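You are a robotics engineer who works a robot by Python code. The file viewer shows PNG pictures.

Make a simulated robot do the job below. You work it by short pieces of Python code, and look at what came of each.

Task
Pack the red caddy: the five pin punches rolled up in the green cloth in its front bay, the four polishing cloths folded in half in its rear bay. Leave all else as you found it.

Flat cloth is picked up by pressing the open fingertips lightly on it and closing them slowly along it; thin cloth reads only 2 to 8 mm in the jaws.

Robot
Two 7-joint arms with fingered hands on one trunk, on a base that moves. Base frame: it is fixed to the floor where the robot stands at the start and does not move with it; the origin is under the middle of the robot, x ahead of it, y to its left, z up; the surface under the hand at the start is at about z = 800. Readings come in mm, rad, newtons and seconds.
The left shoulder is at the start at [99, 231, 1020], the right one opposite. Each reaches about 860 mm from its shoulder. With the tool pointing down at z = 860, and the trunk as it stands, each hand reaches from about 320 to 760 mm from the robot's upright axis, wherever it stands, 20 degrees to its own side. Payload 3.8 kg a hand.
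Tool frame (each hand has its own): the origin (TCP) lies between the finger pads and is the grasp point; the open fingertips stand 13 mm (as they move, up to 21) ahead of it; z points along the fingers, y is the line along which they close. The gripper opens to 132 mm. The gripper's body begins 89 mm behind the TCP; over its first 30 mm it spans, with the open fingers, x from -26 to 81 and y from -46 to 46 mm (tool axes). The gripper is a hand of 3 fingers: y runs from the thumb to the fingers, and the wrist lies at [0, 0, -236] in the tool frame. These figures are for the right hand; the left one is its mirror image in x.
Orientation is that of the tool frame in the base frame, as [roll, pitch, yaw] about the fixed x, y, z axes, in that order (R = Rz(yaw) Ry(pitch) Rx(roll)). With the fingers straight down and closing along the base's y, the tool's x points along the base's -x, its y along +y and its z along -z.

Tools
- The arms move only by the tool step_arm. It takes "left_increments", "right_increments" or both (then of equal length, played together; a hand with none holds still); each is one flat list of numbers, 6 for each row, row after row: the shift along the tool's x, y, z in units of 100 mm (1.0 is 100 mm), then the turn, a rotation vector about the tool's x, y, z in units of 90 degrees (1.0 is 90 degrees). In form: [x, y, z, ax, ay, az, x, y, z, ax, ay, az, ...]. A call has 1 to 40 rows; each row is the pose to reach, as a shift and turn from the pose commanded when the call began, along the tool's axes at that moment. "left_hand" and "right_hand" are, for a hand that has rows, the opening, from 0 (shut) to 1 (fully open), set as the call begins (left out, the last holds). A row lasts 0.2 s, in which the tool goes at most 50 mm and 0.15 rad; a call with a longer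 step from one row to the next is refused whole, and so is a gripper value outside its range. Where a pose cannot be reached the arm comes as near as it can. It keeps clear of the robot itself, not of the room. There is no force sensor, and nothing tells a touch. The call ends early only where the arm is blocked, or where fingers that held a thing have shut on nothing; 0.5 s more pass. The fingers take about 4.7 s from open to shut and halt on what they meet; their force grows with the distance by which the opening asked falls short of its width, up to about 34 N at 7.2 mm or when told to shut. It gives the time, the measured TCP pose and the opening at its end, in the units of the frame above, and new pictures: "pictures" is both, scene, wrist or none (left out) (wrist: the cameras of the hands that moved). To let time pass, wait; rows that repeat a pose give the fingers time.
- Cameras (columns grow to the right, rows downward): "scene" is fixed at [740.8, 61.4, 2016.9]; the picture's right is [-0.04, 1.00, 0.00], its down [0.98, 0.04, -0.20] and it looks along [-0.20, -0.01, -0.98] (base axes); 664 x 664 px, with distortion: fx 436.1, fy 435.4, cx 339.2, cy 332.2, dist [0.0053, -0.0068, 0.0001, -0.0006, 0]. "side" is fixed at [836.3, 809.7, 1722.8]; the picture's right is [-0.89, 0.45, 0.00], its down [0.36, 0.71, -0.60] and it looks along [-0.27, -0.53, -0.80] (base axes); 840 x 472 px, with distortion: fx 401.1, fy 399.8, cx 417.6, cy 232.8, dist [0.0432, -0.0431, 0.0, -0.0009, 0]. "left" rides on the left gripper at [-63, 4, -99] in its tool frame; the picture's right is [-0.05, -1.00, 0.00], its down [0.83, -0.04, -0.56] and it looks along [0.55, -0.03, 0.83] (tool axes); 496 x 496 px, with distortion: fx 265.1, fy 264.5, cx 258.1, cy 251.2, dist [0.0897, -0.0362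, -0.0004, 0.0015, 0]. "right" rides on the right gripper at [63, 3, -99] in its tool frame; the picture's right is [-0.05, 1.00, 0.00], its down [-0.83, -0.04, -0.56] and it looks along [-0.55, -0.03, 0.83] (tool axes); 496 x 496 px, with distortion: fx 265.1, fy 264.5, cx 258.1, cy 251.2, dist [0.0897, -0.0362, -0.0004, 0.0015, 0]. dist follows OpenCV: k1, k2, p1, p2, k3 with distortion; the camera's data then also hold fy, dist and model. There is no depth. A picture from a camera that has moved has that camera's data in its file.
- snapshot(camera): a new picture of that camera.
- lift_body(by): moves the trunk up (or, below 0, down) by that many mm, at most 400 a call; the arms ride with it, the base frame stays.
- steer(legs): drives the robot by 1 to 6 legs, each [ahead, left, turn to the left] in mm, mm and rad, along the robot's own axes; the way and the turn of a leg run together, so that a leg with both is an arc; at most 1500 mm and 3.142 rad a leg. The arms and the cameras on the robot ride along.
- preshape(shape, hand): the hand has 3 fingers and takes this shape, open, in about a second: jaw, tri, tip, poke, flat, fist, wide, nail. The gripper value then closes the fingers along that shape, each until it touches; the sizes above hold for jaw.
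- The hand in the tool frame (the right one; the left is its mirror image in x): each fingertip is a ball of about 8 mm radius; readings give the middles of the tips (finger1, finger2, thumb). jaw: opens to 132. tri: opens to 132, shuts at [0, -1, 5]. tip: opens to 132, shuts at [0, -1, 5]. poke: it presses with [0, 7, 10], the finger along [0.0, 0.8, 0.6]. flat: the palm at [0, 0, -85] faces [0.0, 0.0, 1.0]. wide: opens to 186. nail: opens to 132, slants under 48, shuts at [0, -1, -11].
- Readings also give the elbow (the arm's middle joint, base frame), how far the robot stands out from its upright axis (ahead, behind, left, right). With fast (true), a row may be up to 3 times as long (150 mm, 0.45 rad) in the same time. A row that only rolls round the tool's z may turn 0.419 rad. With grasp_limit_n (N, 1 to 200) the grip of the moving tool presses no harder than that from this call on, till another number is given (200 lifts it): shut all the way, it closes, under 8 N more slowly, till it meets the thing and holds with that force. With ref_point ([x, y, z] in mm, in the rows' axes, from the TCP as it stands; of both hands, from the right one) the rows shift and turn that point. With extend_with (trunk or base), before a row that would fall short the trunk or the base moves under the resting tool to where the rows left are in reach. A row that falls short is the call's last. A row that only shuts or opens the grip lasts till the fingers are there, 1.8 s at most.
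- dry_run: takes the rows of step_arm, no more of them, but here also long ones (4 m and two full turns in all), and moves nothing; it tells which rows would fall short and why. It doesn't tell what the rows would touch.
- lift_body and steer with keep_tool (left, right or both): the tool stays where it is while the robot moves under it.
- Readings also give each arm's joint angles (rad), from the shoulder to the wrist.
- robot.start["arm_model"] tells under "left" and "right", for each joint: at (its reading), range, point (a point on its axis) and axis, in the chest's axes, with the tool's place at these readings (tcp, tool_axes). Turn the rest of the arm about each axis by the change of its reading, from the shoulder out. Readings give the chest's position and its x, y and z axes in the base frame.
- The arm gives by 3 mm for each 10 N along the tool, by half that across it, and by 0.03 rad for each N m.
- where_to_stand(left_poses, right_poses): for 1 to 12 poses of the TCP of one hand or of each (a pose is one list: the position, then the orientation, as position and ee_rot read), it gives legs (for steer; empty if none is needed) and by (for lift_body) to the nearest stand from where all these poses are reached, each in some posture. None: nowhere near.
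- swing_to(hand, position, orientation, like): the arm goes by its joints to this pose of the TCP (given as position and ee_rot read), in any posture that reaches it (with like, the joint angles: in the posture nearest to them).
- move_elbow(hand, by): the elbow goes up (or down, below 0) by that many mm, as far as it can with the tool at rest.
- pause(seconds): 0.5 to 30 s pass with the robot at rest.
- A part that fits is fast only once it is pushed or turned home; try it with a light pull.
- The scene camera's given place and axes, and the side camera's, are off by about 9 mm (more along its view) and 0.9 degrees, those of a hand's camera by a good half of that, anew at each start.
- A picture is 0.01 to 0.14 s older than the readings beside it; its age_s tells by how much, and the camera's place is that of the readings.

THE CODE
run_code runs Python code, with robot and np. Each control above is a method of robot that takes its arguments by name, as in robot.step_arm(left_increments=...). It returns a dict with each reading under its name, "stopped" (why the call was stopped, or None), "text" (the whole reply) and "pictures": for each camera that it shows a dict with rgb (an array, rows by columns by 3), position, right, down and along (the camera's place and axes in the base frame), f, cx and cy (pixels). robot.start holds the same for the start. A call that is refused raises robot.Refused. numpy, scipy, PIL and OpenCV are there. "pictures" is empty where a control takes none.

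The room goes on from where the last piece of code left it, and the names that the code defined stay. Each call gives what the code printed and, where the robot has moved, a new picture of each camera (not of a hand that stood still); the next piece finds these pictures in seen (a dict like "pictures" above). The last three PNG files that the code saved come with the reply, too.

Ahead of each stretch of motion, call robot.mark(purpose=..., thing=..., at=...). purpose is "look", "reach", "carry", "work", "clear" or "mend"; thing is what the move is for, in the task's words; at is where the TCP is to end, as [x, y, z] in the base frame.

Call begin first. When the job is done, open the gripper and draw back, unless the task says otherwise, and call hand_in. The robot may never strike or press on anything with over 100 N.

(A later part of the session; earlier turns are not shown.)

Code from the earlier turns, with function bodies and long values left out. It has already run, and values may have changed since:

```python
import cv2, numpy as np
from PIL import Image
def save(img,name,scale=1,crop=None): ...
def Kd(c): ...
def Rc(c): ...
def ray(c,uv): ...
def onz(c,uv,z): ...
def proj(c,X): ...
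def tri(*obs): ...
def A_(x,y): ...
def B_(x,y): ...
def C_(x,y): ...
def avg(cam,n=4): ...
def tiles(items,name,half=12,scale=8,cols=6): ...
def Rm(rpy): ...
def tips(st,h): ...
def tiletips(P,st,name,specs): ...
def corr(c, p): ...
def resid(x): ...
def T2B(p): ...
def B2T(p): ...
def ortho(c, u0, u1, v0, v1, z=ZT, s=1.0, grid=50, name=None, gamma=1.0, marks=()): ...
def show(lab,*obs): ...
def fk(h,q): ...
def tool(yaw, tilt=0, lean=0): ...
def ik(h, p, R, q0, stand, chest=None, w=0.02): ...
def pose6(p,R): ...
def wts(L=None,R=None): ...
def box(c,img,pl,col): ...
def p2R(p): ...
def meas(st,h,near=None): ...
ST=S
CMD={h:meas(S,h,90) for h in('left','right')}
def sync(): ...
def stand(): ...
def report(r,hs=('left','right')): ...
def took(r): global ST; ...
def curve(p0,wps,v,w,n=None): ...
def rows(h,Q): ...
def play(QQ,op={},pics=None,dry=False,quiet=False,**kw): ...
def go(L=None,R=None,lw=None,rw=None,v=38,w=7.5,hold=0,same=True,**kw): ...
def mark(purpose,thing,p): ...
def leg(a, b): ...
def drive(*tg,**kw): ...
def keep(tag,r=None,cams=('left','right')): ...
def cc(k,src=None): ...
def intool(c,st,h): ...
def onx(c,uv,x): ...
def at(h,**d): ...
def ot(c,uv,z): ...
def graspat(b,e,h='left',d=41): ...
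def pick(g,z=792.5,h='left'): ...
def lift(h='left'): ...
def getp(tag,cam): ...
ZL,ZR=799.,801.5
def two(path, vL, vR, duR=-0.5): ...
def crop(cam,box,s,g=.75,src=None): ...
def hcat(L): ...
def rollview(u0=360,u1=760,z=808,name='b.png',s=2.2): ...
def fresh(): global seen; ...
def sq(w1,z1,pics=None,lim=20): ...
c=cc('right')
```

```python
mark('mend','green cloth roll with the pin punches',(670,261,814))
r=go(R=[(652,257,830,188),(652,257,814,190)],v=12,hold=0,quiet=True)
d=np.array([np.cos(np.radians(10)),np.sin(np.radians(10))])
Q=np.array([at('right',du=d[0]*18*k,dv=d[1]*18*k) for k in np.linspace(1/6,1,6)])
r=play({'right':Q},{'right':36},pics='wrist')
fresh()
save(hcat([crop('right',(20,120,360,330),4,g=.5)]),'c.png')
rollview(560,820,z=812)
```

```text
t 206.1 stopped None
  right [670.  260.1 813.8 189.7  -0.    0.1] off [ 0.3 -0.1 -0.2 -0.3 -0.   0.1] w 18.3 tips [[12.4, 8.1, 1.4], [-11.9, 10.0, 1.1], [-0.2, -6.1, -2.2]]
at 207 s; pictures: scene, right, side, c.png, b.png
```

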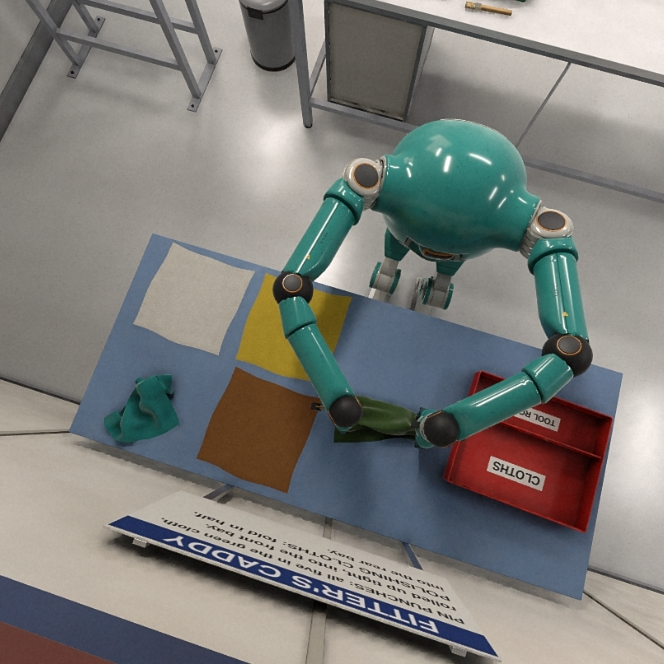

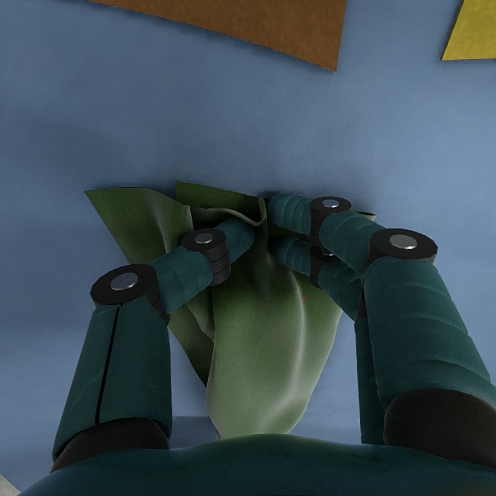

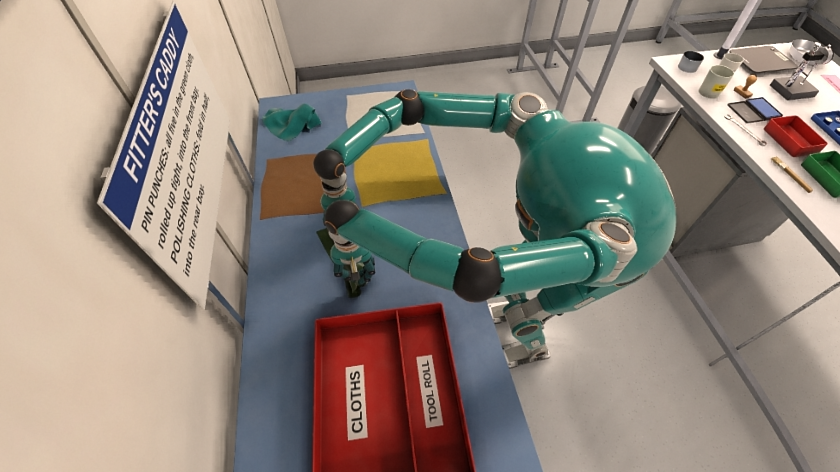

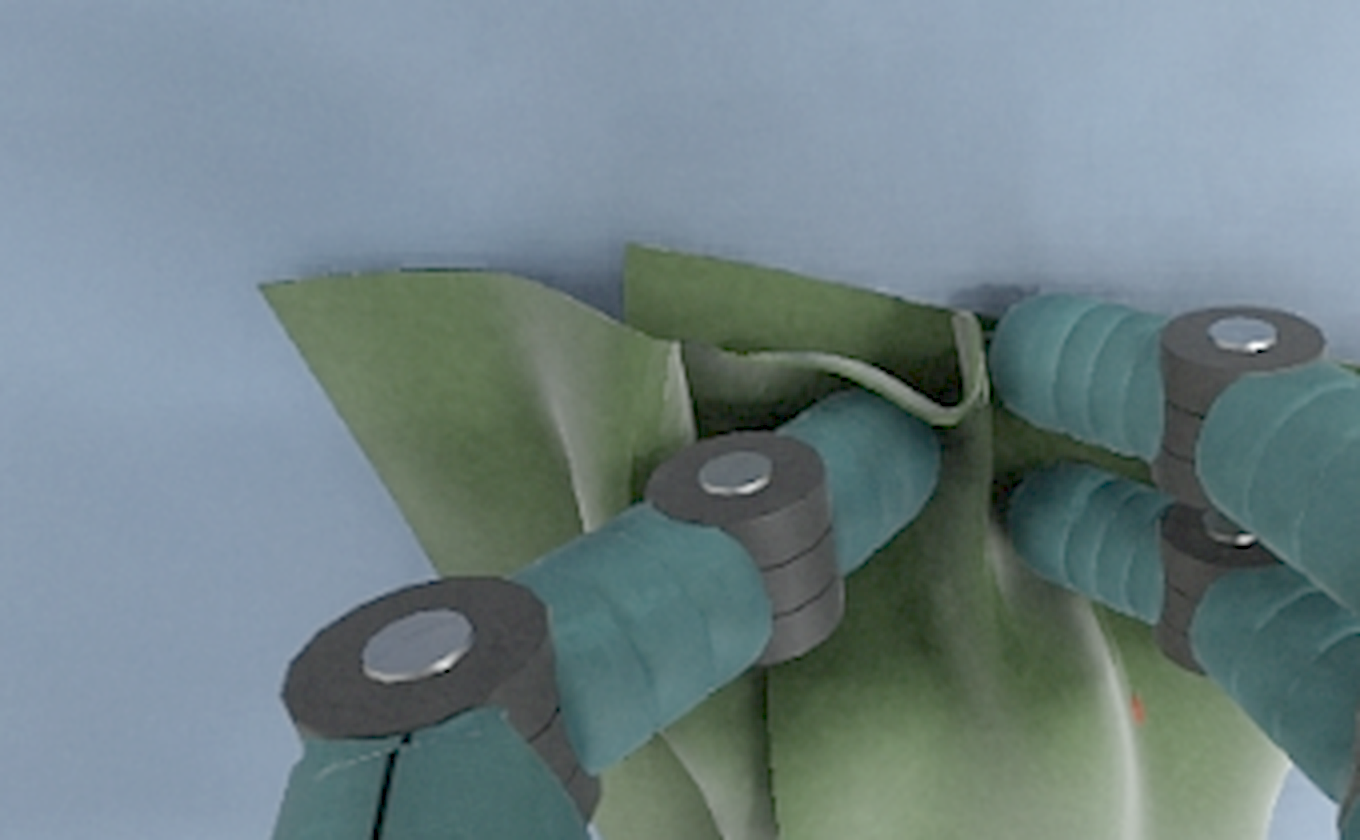

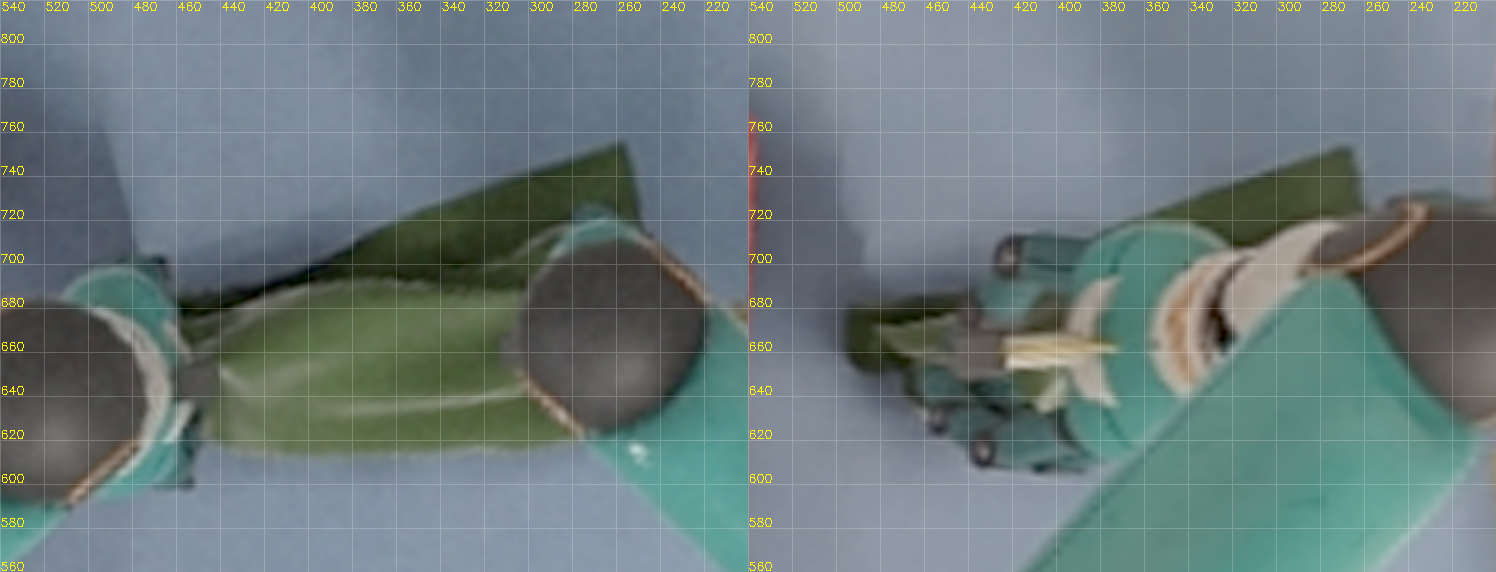

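```python
r=robot.snapshot(camera='right'); print(r['text'])
c=cc('right')
for uv in [(177,181),(176,200),(255,196),(85,191),(150,188),(190,206),(375,215),(304,297),(340,312)]:
    print(uv,[np.round(ot(c,uv,z),0).tolist() for z in (801,812,825)])
a=ortho(cc('right'),590,770,220,330,z=803,s=5,grid=10,gamma=.55)
Image.fromarray(a).save('a.png')
```

```text
taken
(177, 181) [[710.0, 244.0, 801.0], [707.0, 239.0, 812.0], [704.0, 234.0, 825.0]]
(176, 200) [[711.0, 253.0, 801.0], [708.0, 248.0, 812.0], [705.0, 242.0, 825.0]]
(255, 196) [[674.0, 246.0, 801.0], [675.0, 242.0, 812.0], [675.0, 236.0, 825.0]]
(85, 191) [[752.0, 254.0, 801.0], [745.0, 249.0, 812.0], [737.0, 243.0, 825.0]]
(150, 188) [[722.0, 248.0, 801.0], [718.0, 244.0, 812.0], [714.0, 238.0, 825.0]]
(190, 206) [[705.0, 255.0, 801.0], [702.0, 250.0, 812.0], [700.0, 244.0, 825.0]]
(375, 215) [[616.0, 249.0, 801.0], [621.0, 245.0, 812.0], [628.0, 239.0, 825.0]]
(304, 297) [[638.0, 307.0, 801.0], [641.0, 297.0, 812.0], [646.0, 285.0, 825.0]]
(340, 312) [[613.0, 317.0, 801.0], [619.0, 306.0, 812.0], [626.0, 293.0, 825.0]]
at 207 s; pictures: a.png
```

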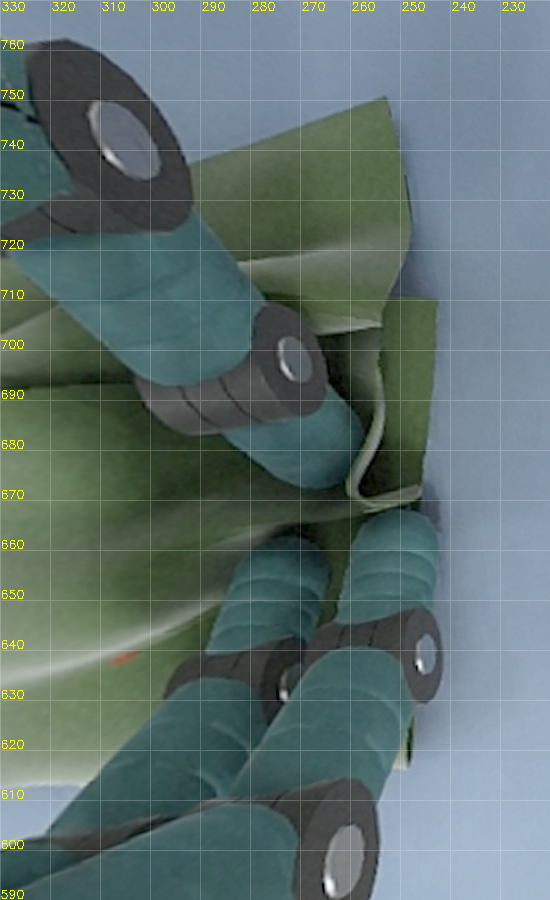

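```python
def zc(h,w,tilt,press=1.5):
    # TCP height at which the lower fingertip just presses one layer
    t=np.radians(abs(tilt)); return (ZL if h=='left' else ZR)+8.7+5*np.cos(t)+(w/2+8)*np.sin(t)-press
W=[(672,260,838,190,0),(725,266,842,186,-6),(748,268,zc('right',16,-8),184,-8)]
Q1=curve(CMD['right'],W,25,6)
Q2=np.array([(748+68*k,268-13*k,zc('right',16,-8-17*k),184,-8-17*k,0) for k in np.linspace(1/5,1,5)])
r=play({'right':np.vstack([Q1,Q2])},dry=True); print(len(Q1))
```

```text
12 rows: every row is in reach
right fingertips at the last pose, as now bent (base frame): [[845.0, 15.0, 812.0], [848.0, 39.0, 811.0], [867.0, 23.0, 822.0]]
7
at 207 s; pictures: scene, side
```

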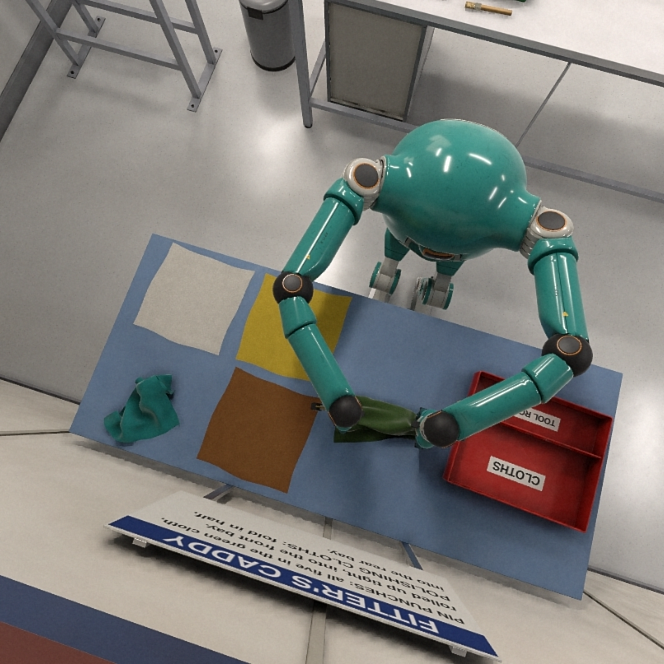

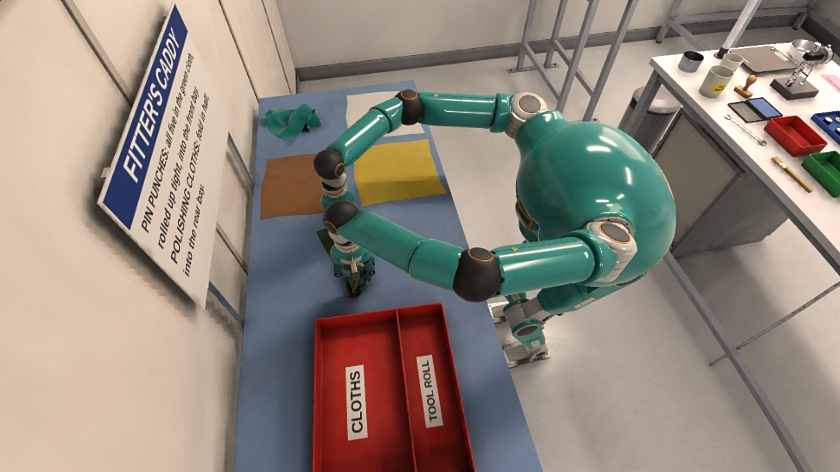

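```python
mark('mend','green cloth roll with the pin punches',(816,255,821))
W=[(670,260,826,190,0),(676,261,847,189,-1),(730,267,845,185,-7),(748,269,zc('right',18,-8,1.8),184,-8)]
r=go(R=W,rw=18,v=22,w=6)
m=meas(r,'right',184); print('off z',m[2]-CMD['right'][2])
if -0.5<m[2]-CMD['right'][2]<4:
    Q2=np.array([(748+68*k,269-13*k,zc('right',18,-8-17*k,1.8),184,-8-17*k,0) for k in np.linspace(1/6,1,6)])
    r=play({'right':Q2},pics='wrist')
fresh()
save(hcat([crop('right',(60,120,496,420),3,g=.5)]),'c.png')
rollview(580,860,z=806,s=2)
```

```text
t 208.8 stopped None
  right [748.2 268.9 816.9 184.   -7.9  -0.1] off [ 0.2 -0.1  1.2 -0.   0.1 -0.1] w 18.6 tips [[11.3, 16.1, 5.3], [-12.4, 16.0, 5.8], [-0.1, -18.0, 4.3]]
off z 1.1827169399708737
t 210.3 stopped None
  right [815.6 256.5 820.9 184.2 -24.7   0.1] off [-0.4  0.5  0.8  0.2  0.3  0.1] w 18.6 tips [[11.0, 17.0, 5.1], [-13.1, 16.6, 5.7], [-0.1, -18.0, 4.3]]
at 211 s; pictures: scene, right, side, c.png, b.png
```

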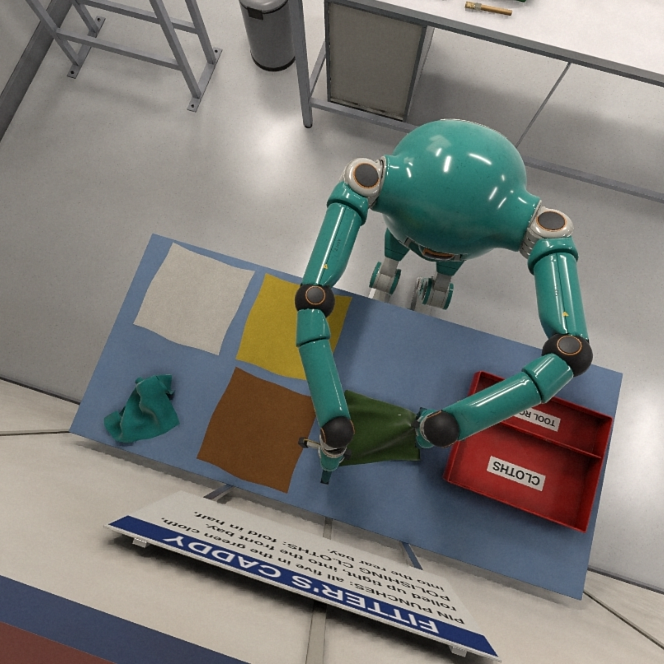

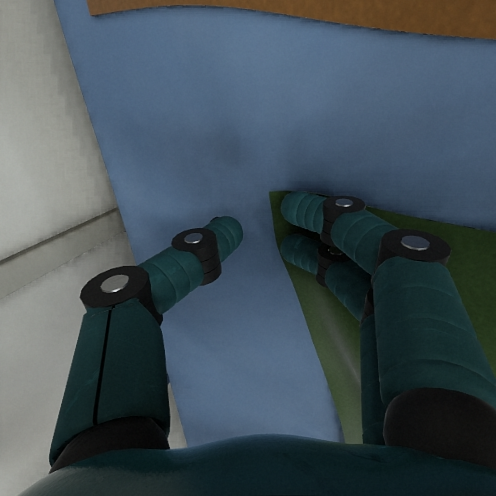

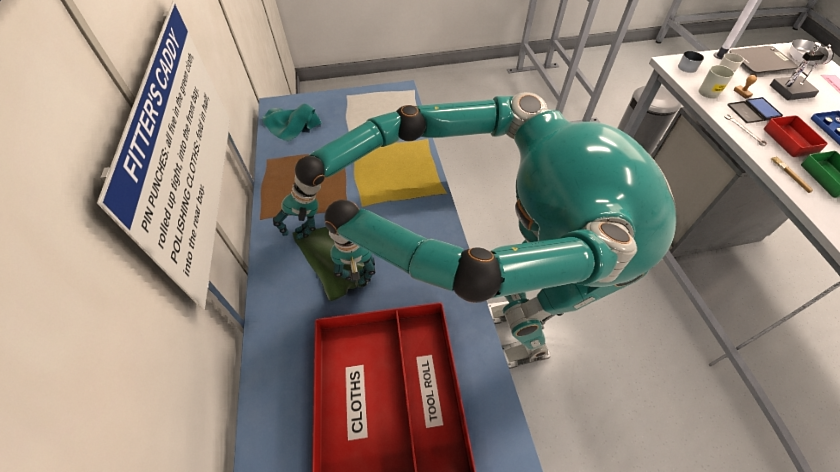

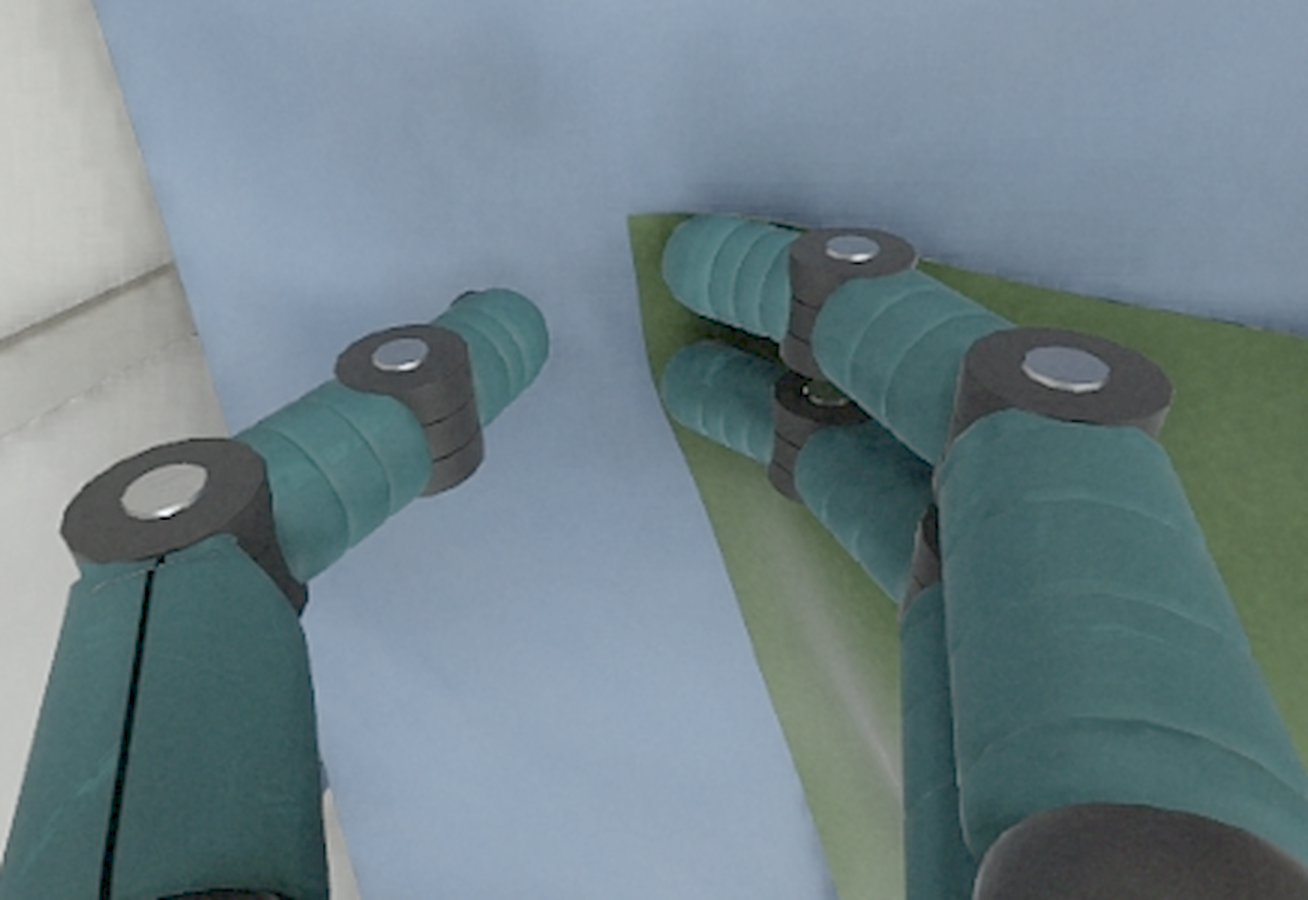

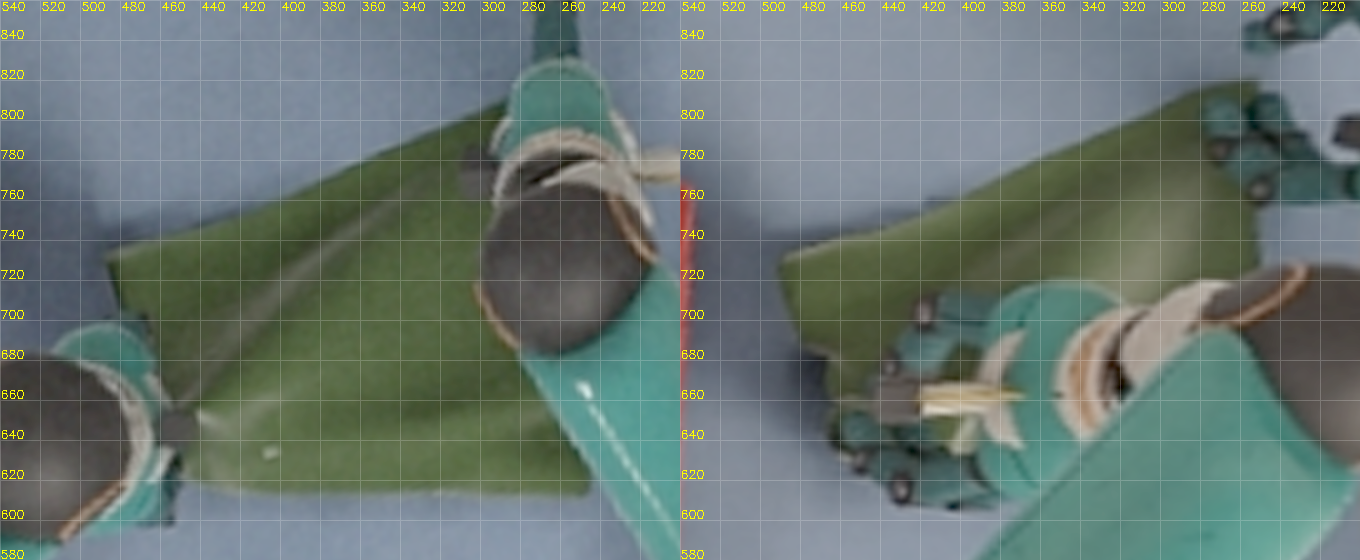

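```python
mark('reach','green cloth roll with the pin punches',(676,262,845))
r=go(R=[(808,256,845,184,-22),(740,259,858,186,-8),(678,262,846,188,0)],rw=42,v=32,w=6,pics='wrist')
fresh()
a=ortho(cc('right'),590,770,220,330,z=803,s=4.5,grid=10,gamma=.55)
save(hcat([a,crop('right',(100,130,400,450),2.53,g=.55)]),'a.png')
save(hcat([crop('left',(140,130,400,470),2.6,g=.6)]),'c.png')
```

```text
t 212.7 stopped None
  right [678.3 261.6 845.9 188.   -0.    0.1] off [ 0.3 -0.4 -0.1 -0.  -0.   0.1] w 42.5 tips [[11.9, 29.1, 6.4], [-11.5, 28.5, 4.8], [-0.5, -30.2, 3.4]]
at 213 s; pictures: scene, right, side, a.png, c.png
```

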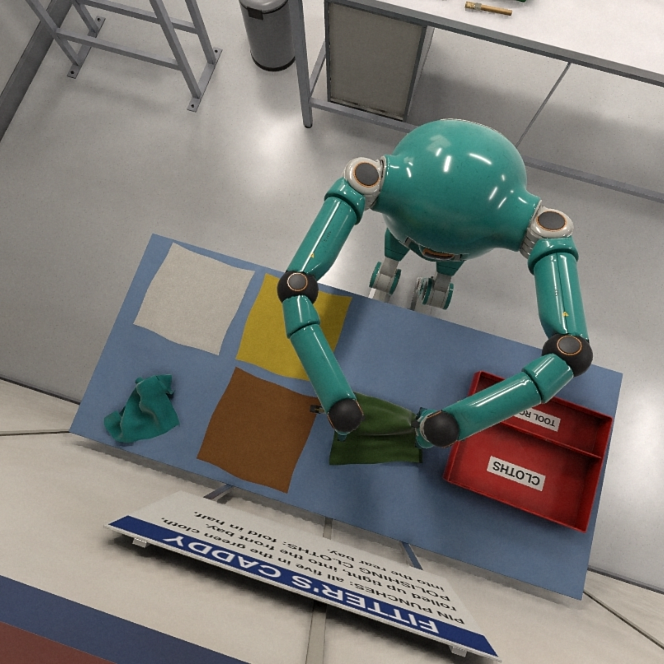

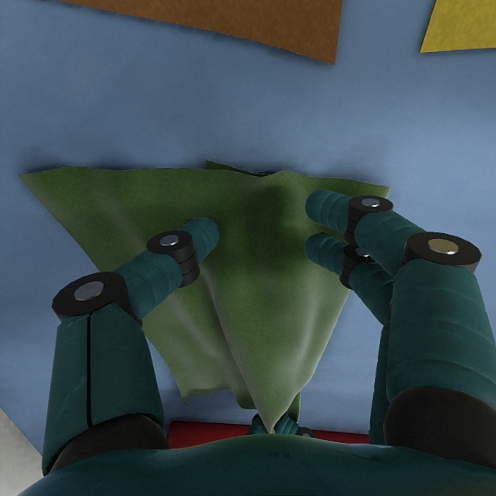

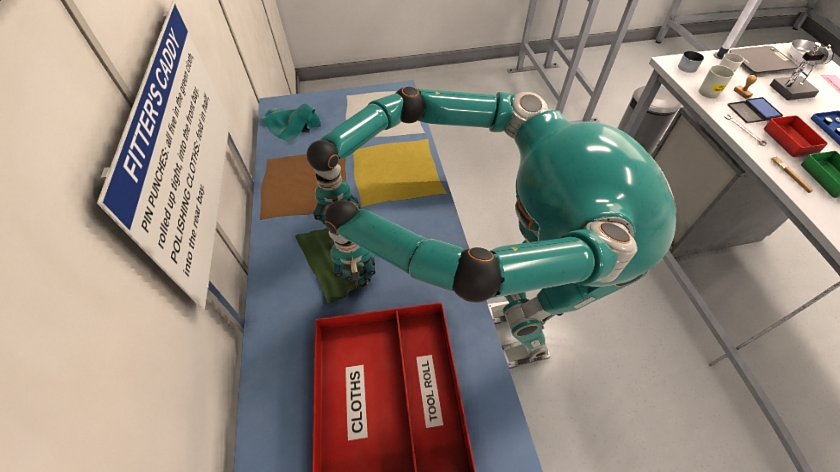

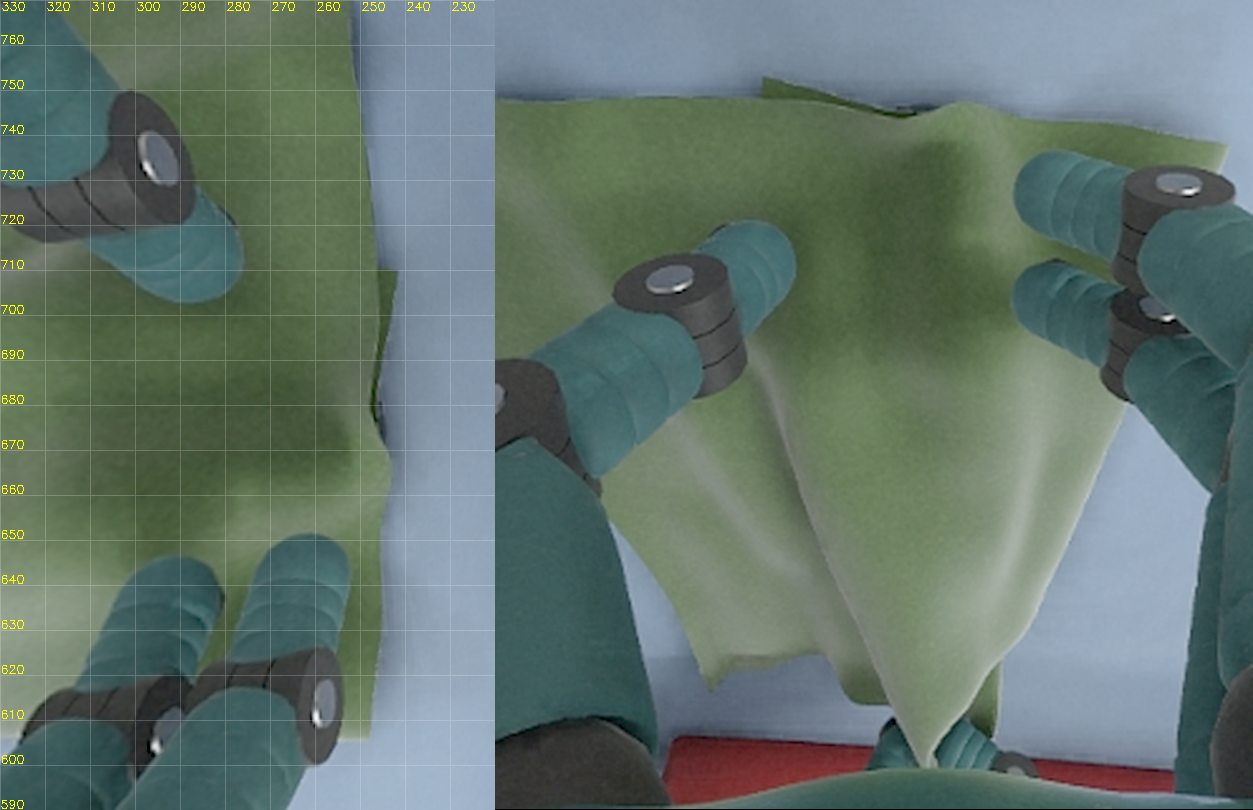

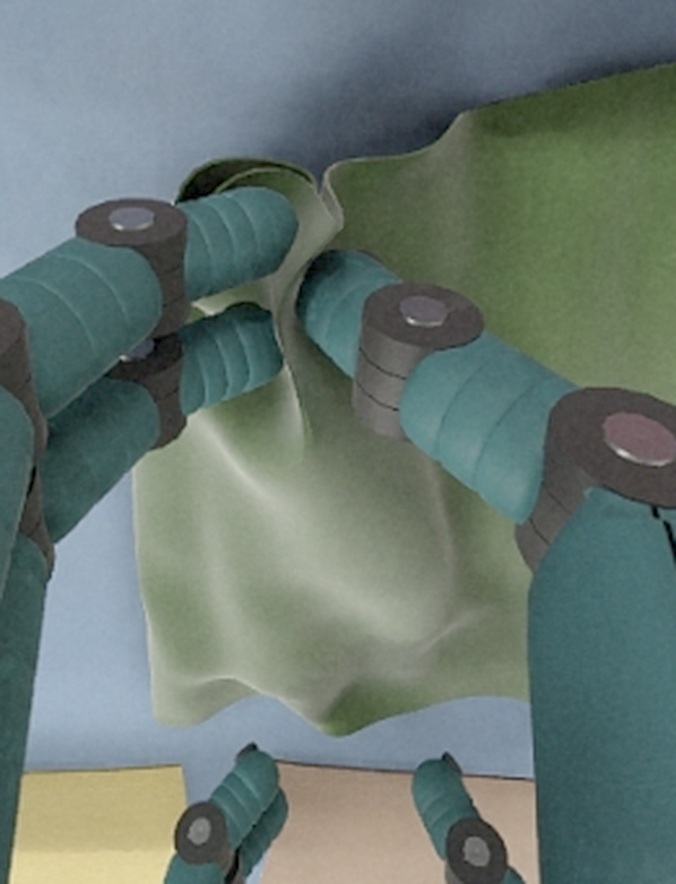

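```python
mark('reach','green cloth roll with the pin punches',(657,257,813))
r=go(R=[(677.5,260.5,826,190,0),(677.5,260.5,813,190,0)],v=14,w=6,hold=0)
m=meas(r,'right',190); dz=m[2]-CMD['right'][2]
if 0.5<dz<4:
    d=np.array([np.cos(np.radians(10)),np.sin(np.radians(10))])
    Q=np.array([at('right',du=-d[0]*21*k,dv=-d[1]*21*k,z=812.8) for k in np.r_[np.linspace(1/8,1,8),1]])
    r=play({'right':Q},{'right':0},grasp_limit_n=30,pics='wrist')
fresh()
save(crop('right',(130,130,400,330),5,g=.55),'c.png')
```

```text
t 213.8 stopped None
  right [677.5 260.8 815.2 189.7  -0.    0.1] off [-0.   0.3  2.2 -0.3 -0.   0.1] w 42.5 tips [[12.8, 28.7, 5.0], [-11.5, 28.5, 4.8], [-0.5, -30.2, 3.4]]
t 216.1 stopped None
  right [656.7 257.7 815.9 189.8  -0.2   0.1] off [-0.1  0.9  3.1 -0.2 -0.2  0.1] w 0.0 tips [[12.4, 6.4, 5.5], [-12.7, 6.5, 6.1], [-0.1, -12.3, 4.3]]
at 217 s; pictures: scene, right, side, c.png
```

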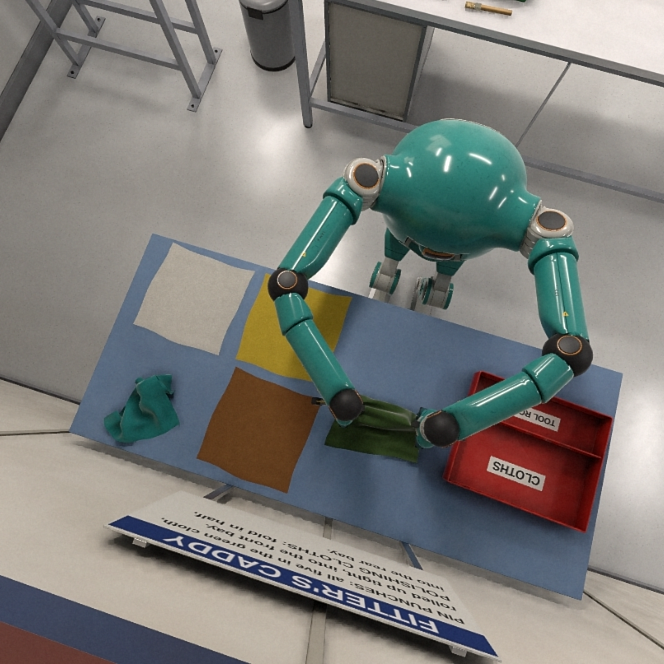

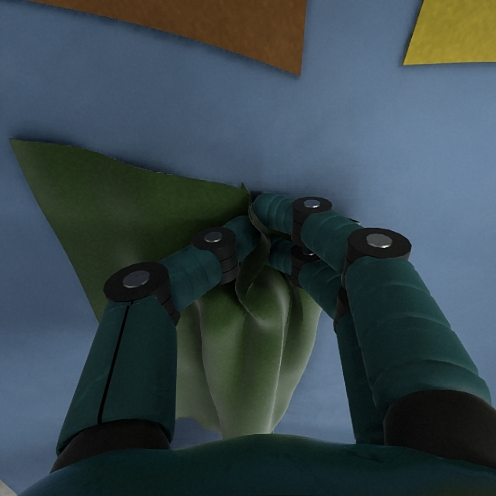

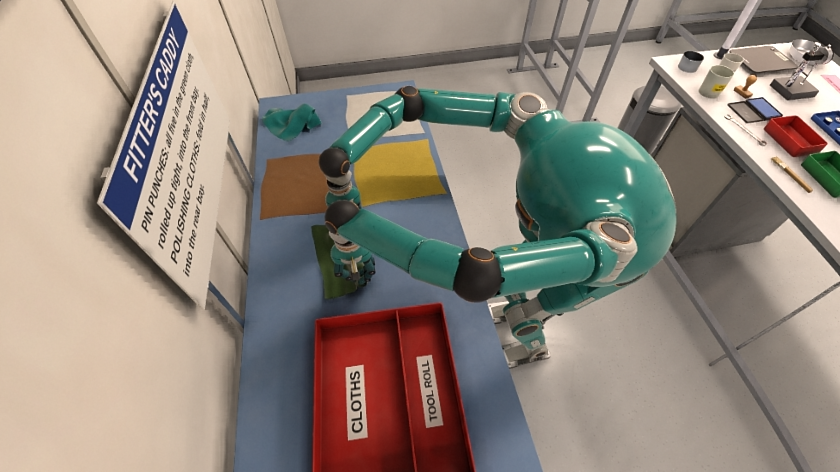

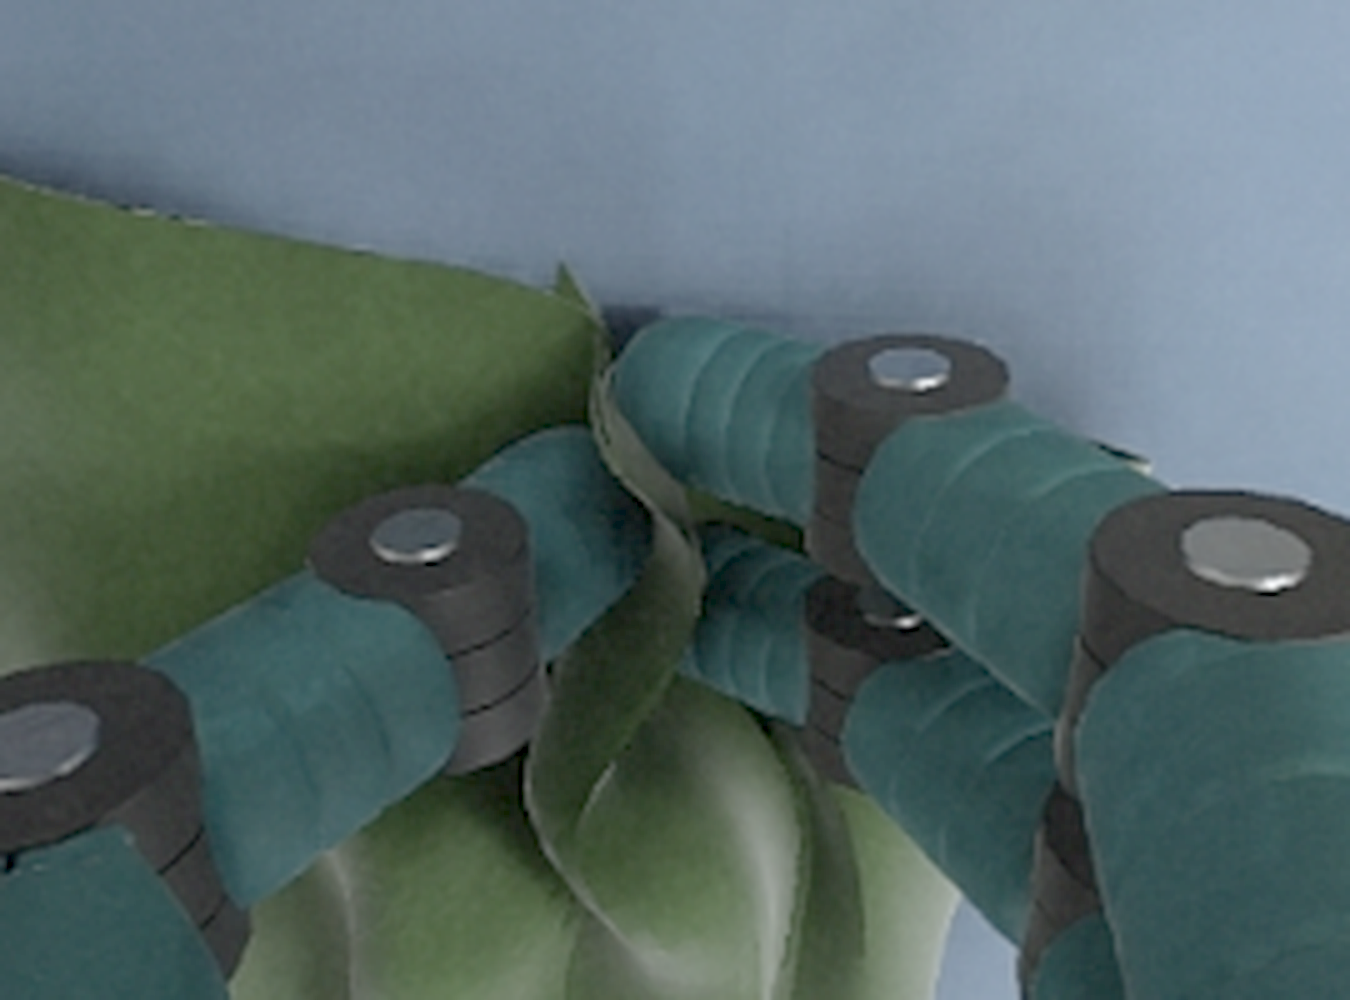

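```python
mark('carry','green cloth roll with the pin punches',(635,357,895))
r=go(L=[(645,457,852,180),(634,457,892,180)],R=[(650,256.5,850,188),(636,256,895,184)],v=11,pics='wrist')
fresh()
save(hcat([crop('left',(100,100,420,476),2.2),crop('right',(80,100,400,476),2.2)]),'c.png')
save(hcat([crop('side',(290,180,420,320),5),crop('scene',(310,360,470,490),5)]),'a.png')
```

```text
t 219.0 stopped None
  left [635.4 456.4 890.5 179.9  -0.1  -0.1] off [ 1.4 -0.6 -1.5 -0.1 -0.1 -0.1] w 1.9 tips [[-12.1, 8.8, 5.3], [12.0, 8.2, 4.3], [0.6, -8.8, 3.7]]
  right [636.2 256.4 894.9 183.9   0.    0.1] off [ 0.2  0.4 -0.1 -0.1  0.   0.1] w 0.0 tips [[11.0, 3.1, 5.8], [-12.0, 4.8, 4.9], [0.7, -5.6, 2.3]]
at 220 s; pictures: scene, right, left, side, c.png, a.png
```

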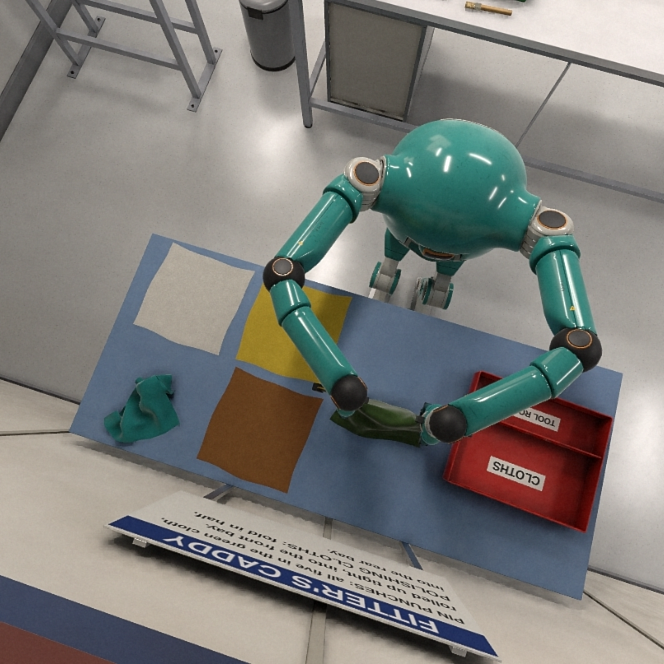

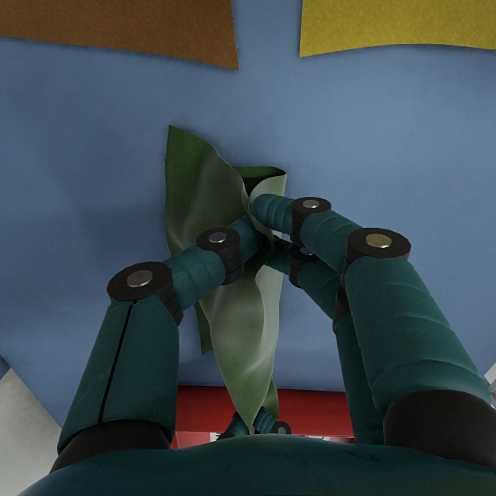

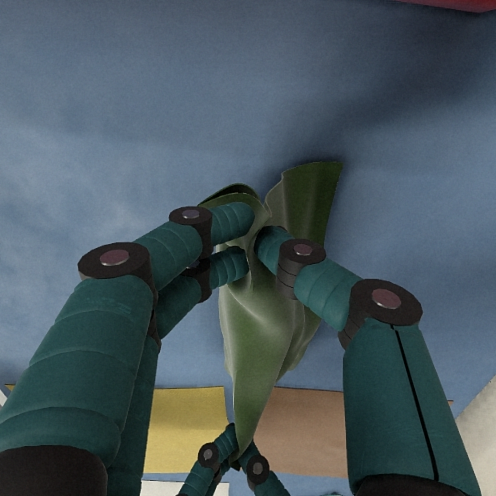

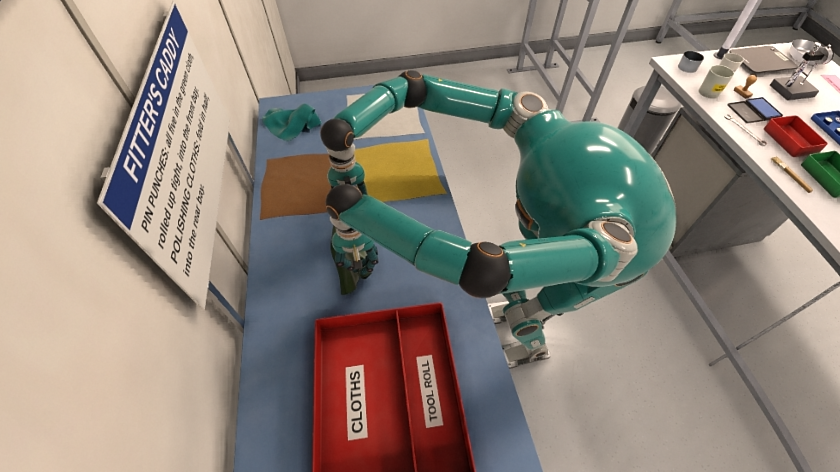

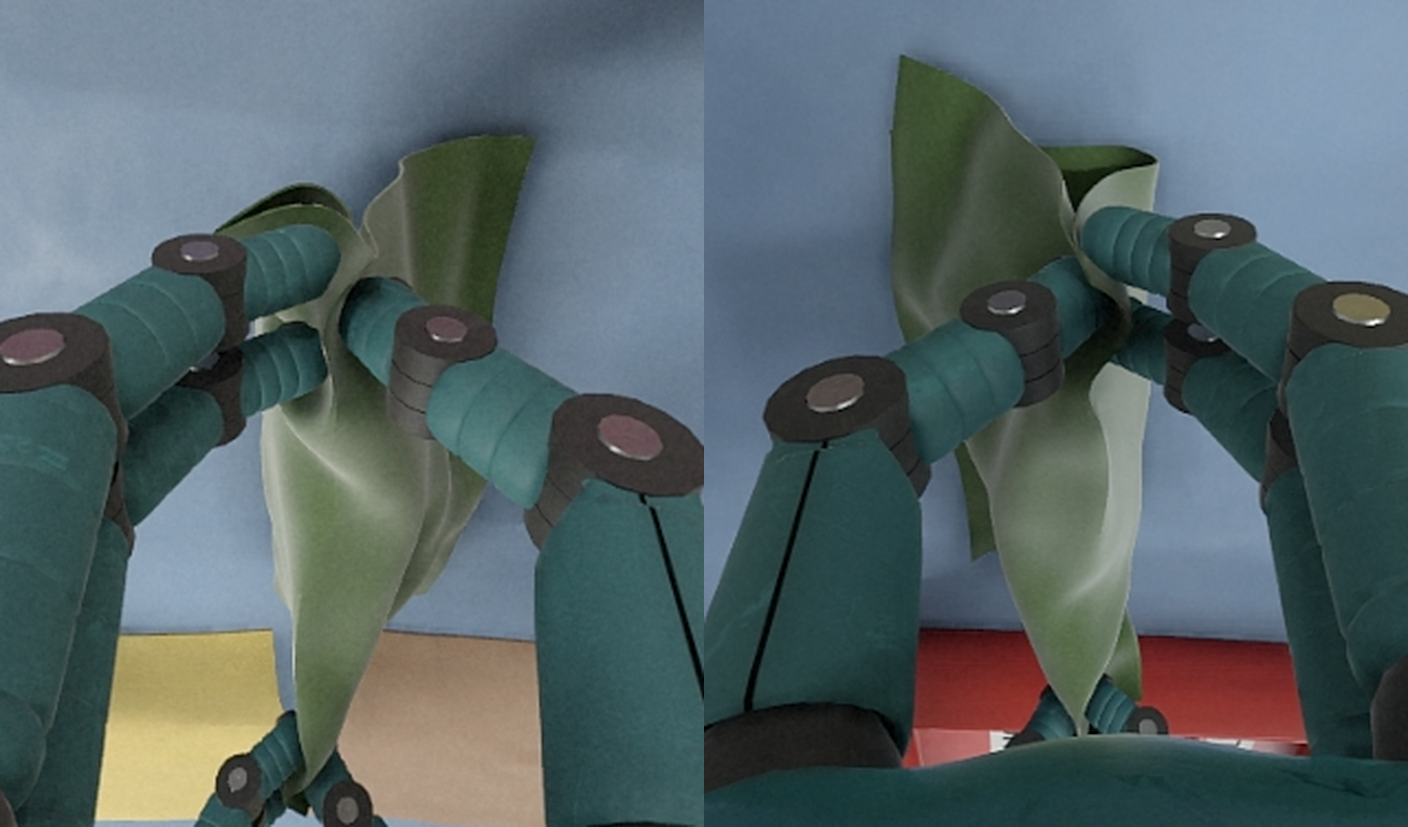

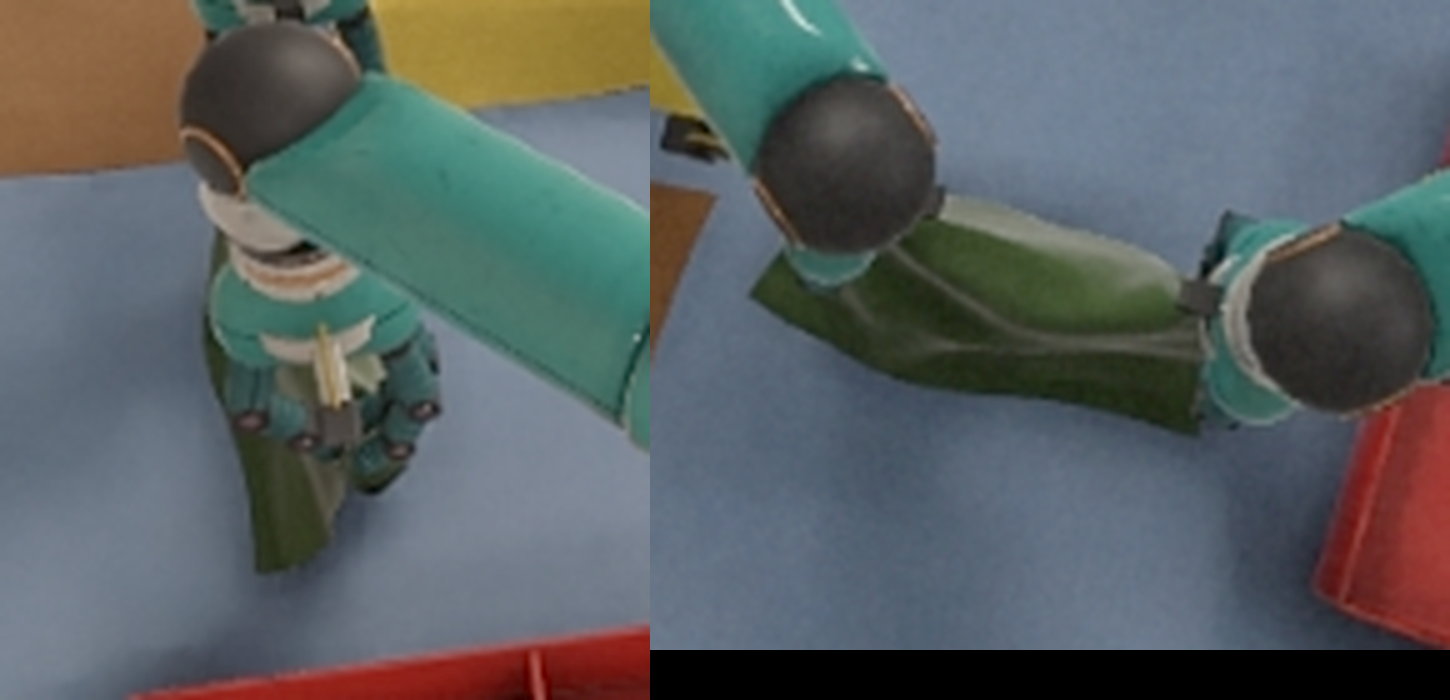

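```python
c=cc('right')
for uv in [(286,172),(270,166),(250,166),(228,167),(170,124),(248,195)]:
    print(uv,[np.round(ot(c,uv,z),0).tolist() for z in (800,820,840,860)])
save(hcat([crop('left',(185,145,350,305),4.8,g=.55),crop('right',(160,115,310,275),4.8,g=.45)]),'c.png')
print(ST['text'])
```

```text
(286, 172) [[616.0, 256.0, 800.0], [619.0, 249.0, 820.0], [621.0, 243.0, 840.0], [623.0, 237.0, 860.0]]
(270, 166) [[629.0, 251.0, 800.0], [630.0, 246.0, 820.0], [631.0, 240.0, 840.0], [632.0, 234.0, 860.0]]
(250, 166) [[644.0, 252.0, 800.0], [643.0, 246.0, 820.0], [642.0, 240.0, 840.0], [642.0, 234.0, 860.0]]
(228, 167) [[660.0, 253.0, 800.0], [658.0, 247.0, 820.0], [656.0, 241.0, 840.0], [654.0, 235.0, 860.0]]
(170, 124) [[698.0, 225.0, 800.0], [692.0, 222.0, 820.0], [686.0, 219.0, 840.0], [680.0, 216.0, 860.0]]
(248, 195) [[645.0, 274.0, 800.0], [644.0, 266.0, 820.0], [644.0, 258.0, 840.0], [643.0, 250.0, 860.0]]
time: 219.0
left_position: [735.0, 268.1, 890.5]
left_ee_rot: [-3.14, -0.002, -1.845]
left_width: 1.9
left_shape: jaw
left_fingertips: [[-12.1, 8.8, 5.3], [12.0, 8.2, 4.3], [0.6, -8.8, 3.7]]
left_joint angles: [2.482, 0.827, -1.747, 1.234, -1.108, 1.492, 0.859]
left_elbow: [583.9, 527.1, 1136.9]
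right_position: [681.8, 75.3, 894.9]
right_ee_rot: [3.141, 0.001, -1.775]
right_width: 0.0
right_shape: jaw
right_fingertips: [[11.0, 3.1, 5.8], [-12.0, 4.8, 4.9], [0.7, -5.6, 2.3]]
right_joint angles: [2.239, 0.876, -1.302, 1.257, 1.738, -1.724, -2.316]
right_elbow: [425.9, -71.9, 1079.8]
left joints allow a turn about the tool's z of: [3.84, -2.443]
right joints allow a turn about the tool's z of: [5.411, -0.698]
trunk travel left (down, up): [-303.0, 179.0]
robot x, y, heading: [123.0, 348.7, -0.275]
stands out: [670.0, 290.0, 380.0, 390.0]
chest position: [176.9, 334.8, 1004.6]
chest axes: [[0.8132, -0.229, -0.535], [0.2711, 0.9625, 0.0], [0.5149, -0.1451, 0.8449]]
at 220 s; pictures: c.png
```

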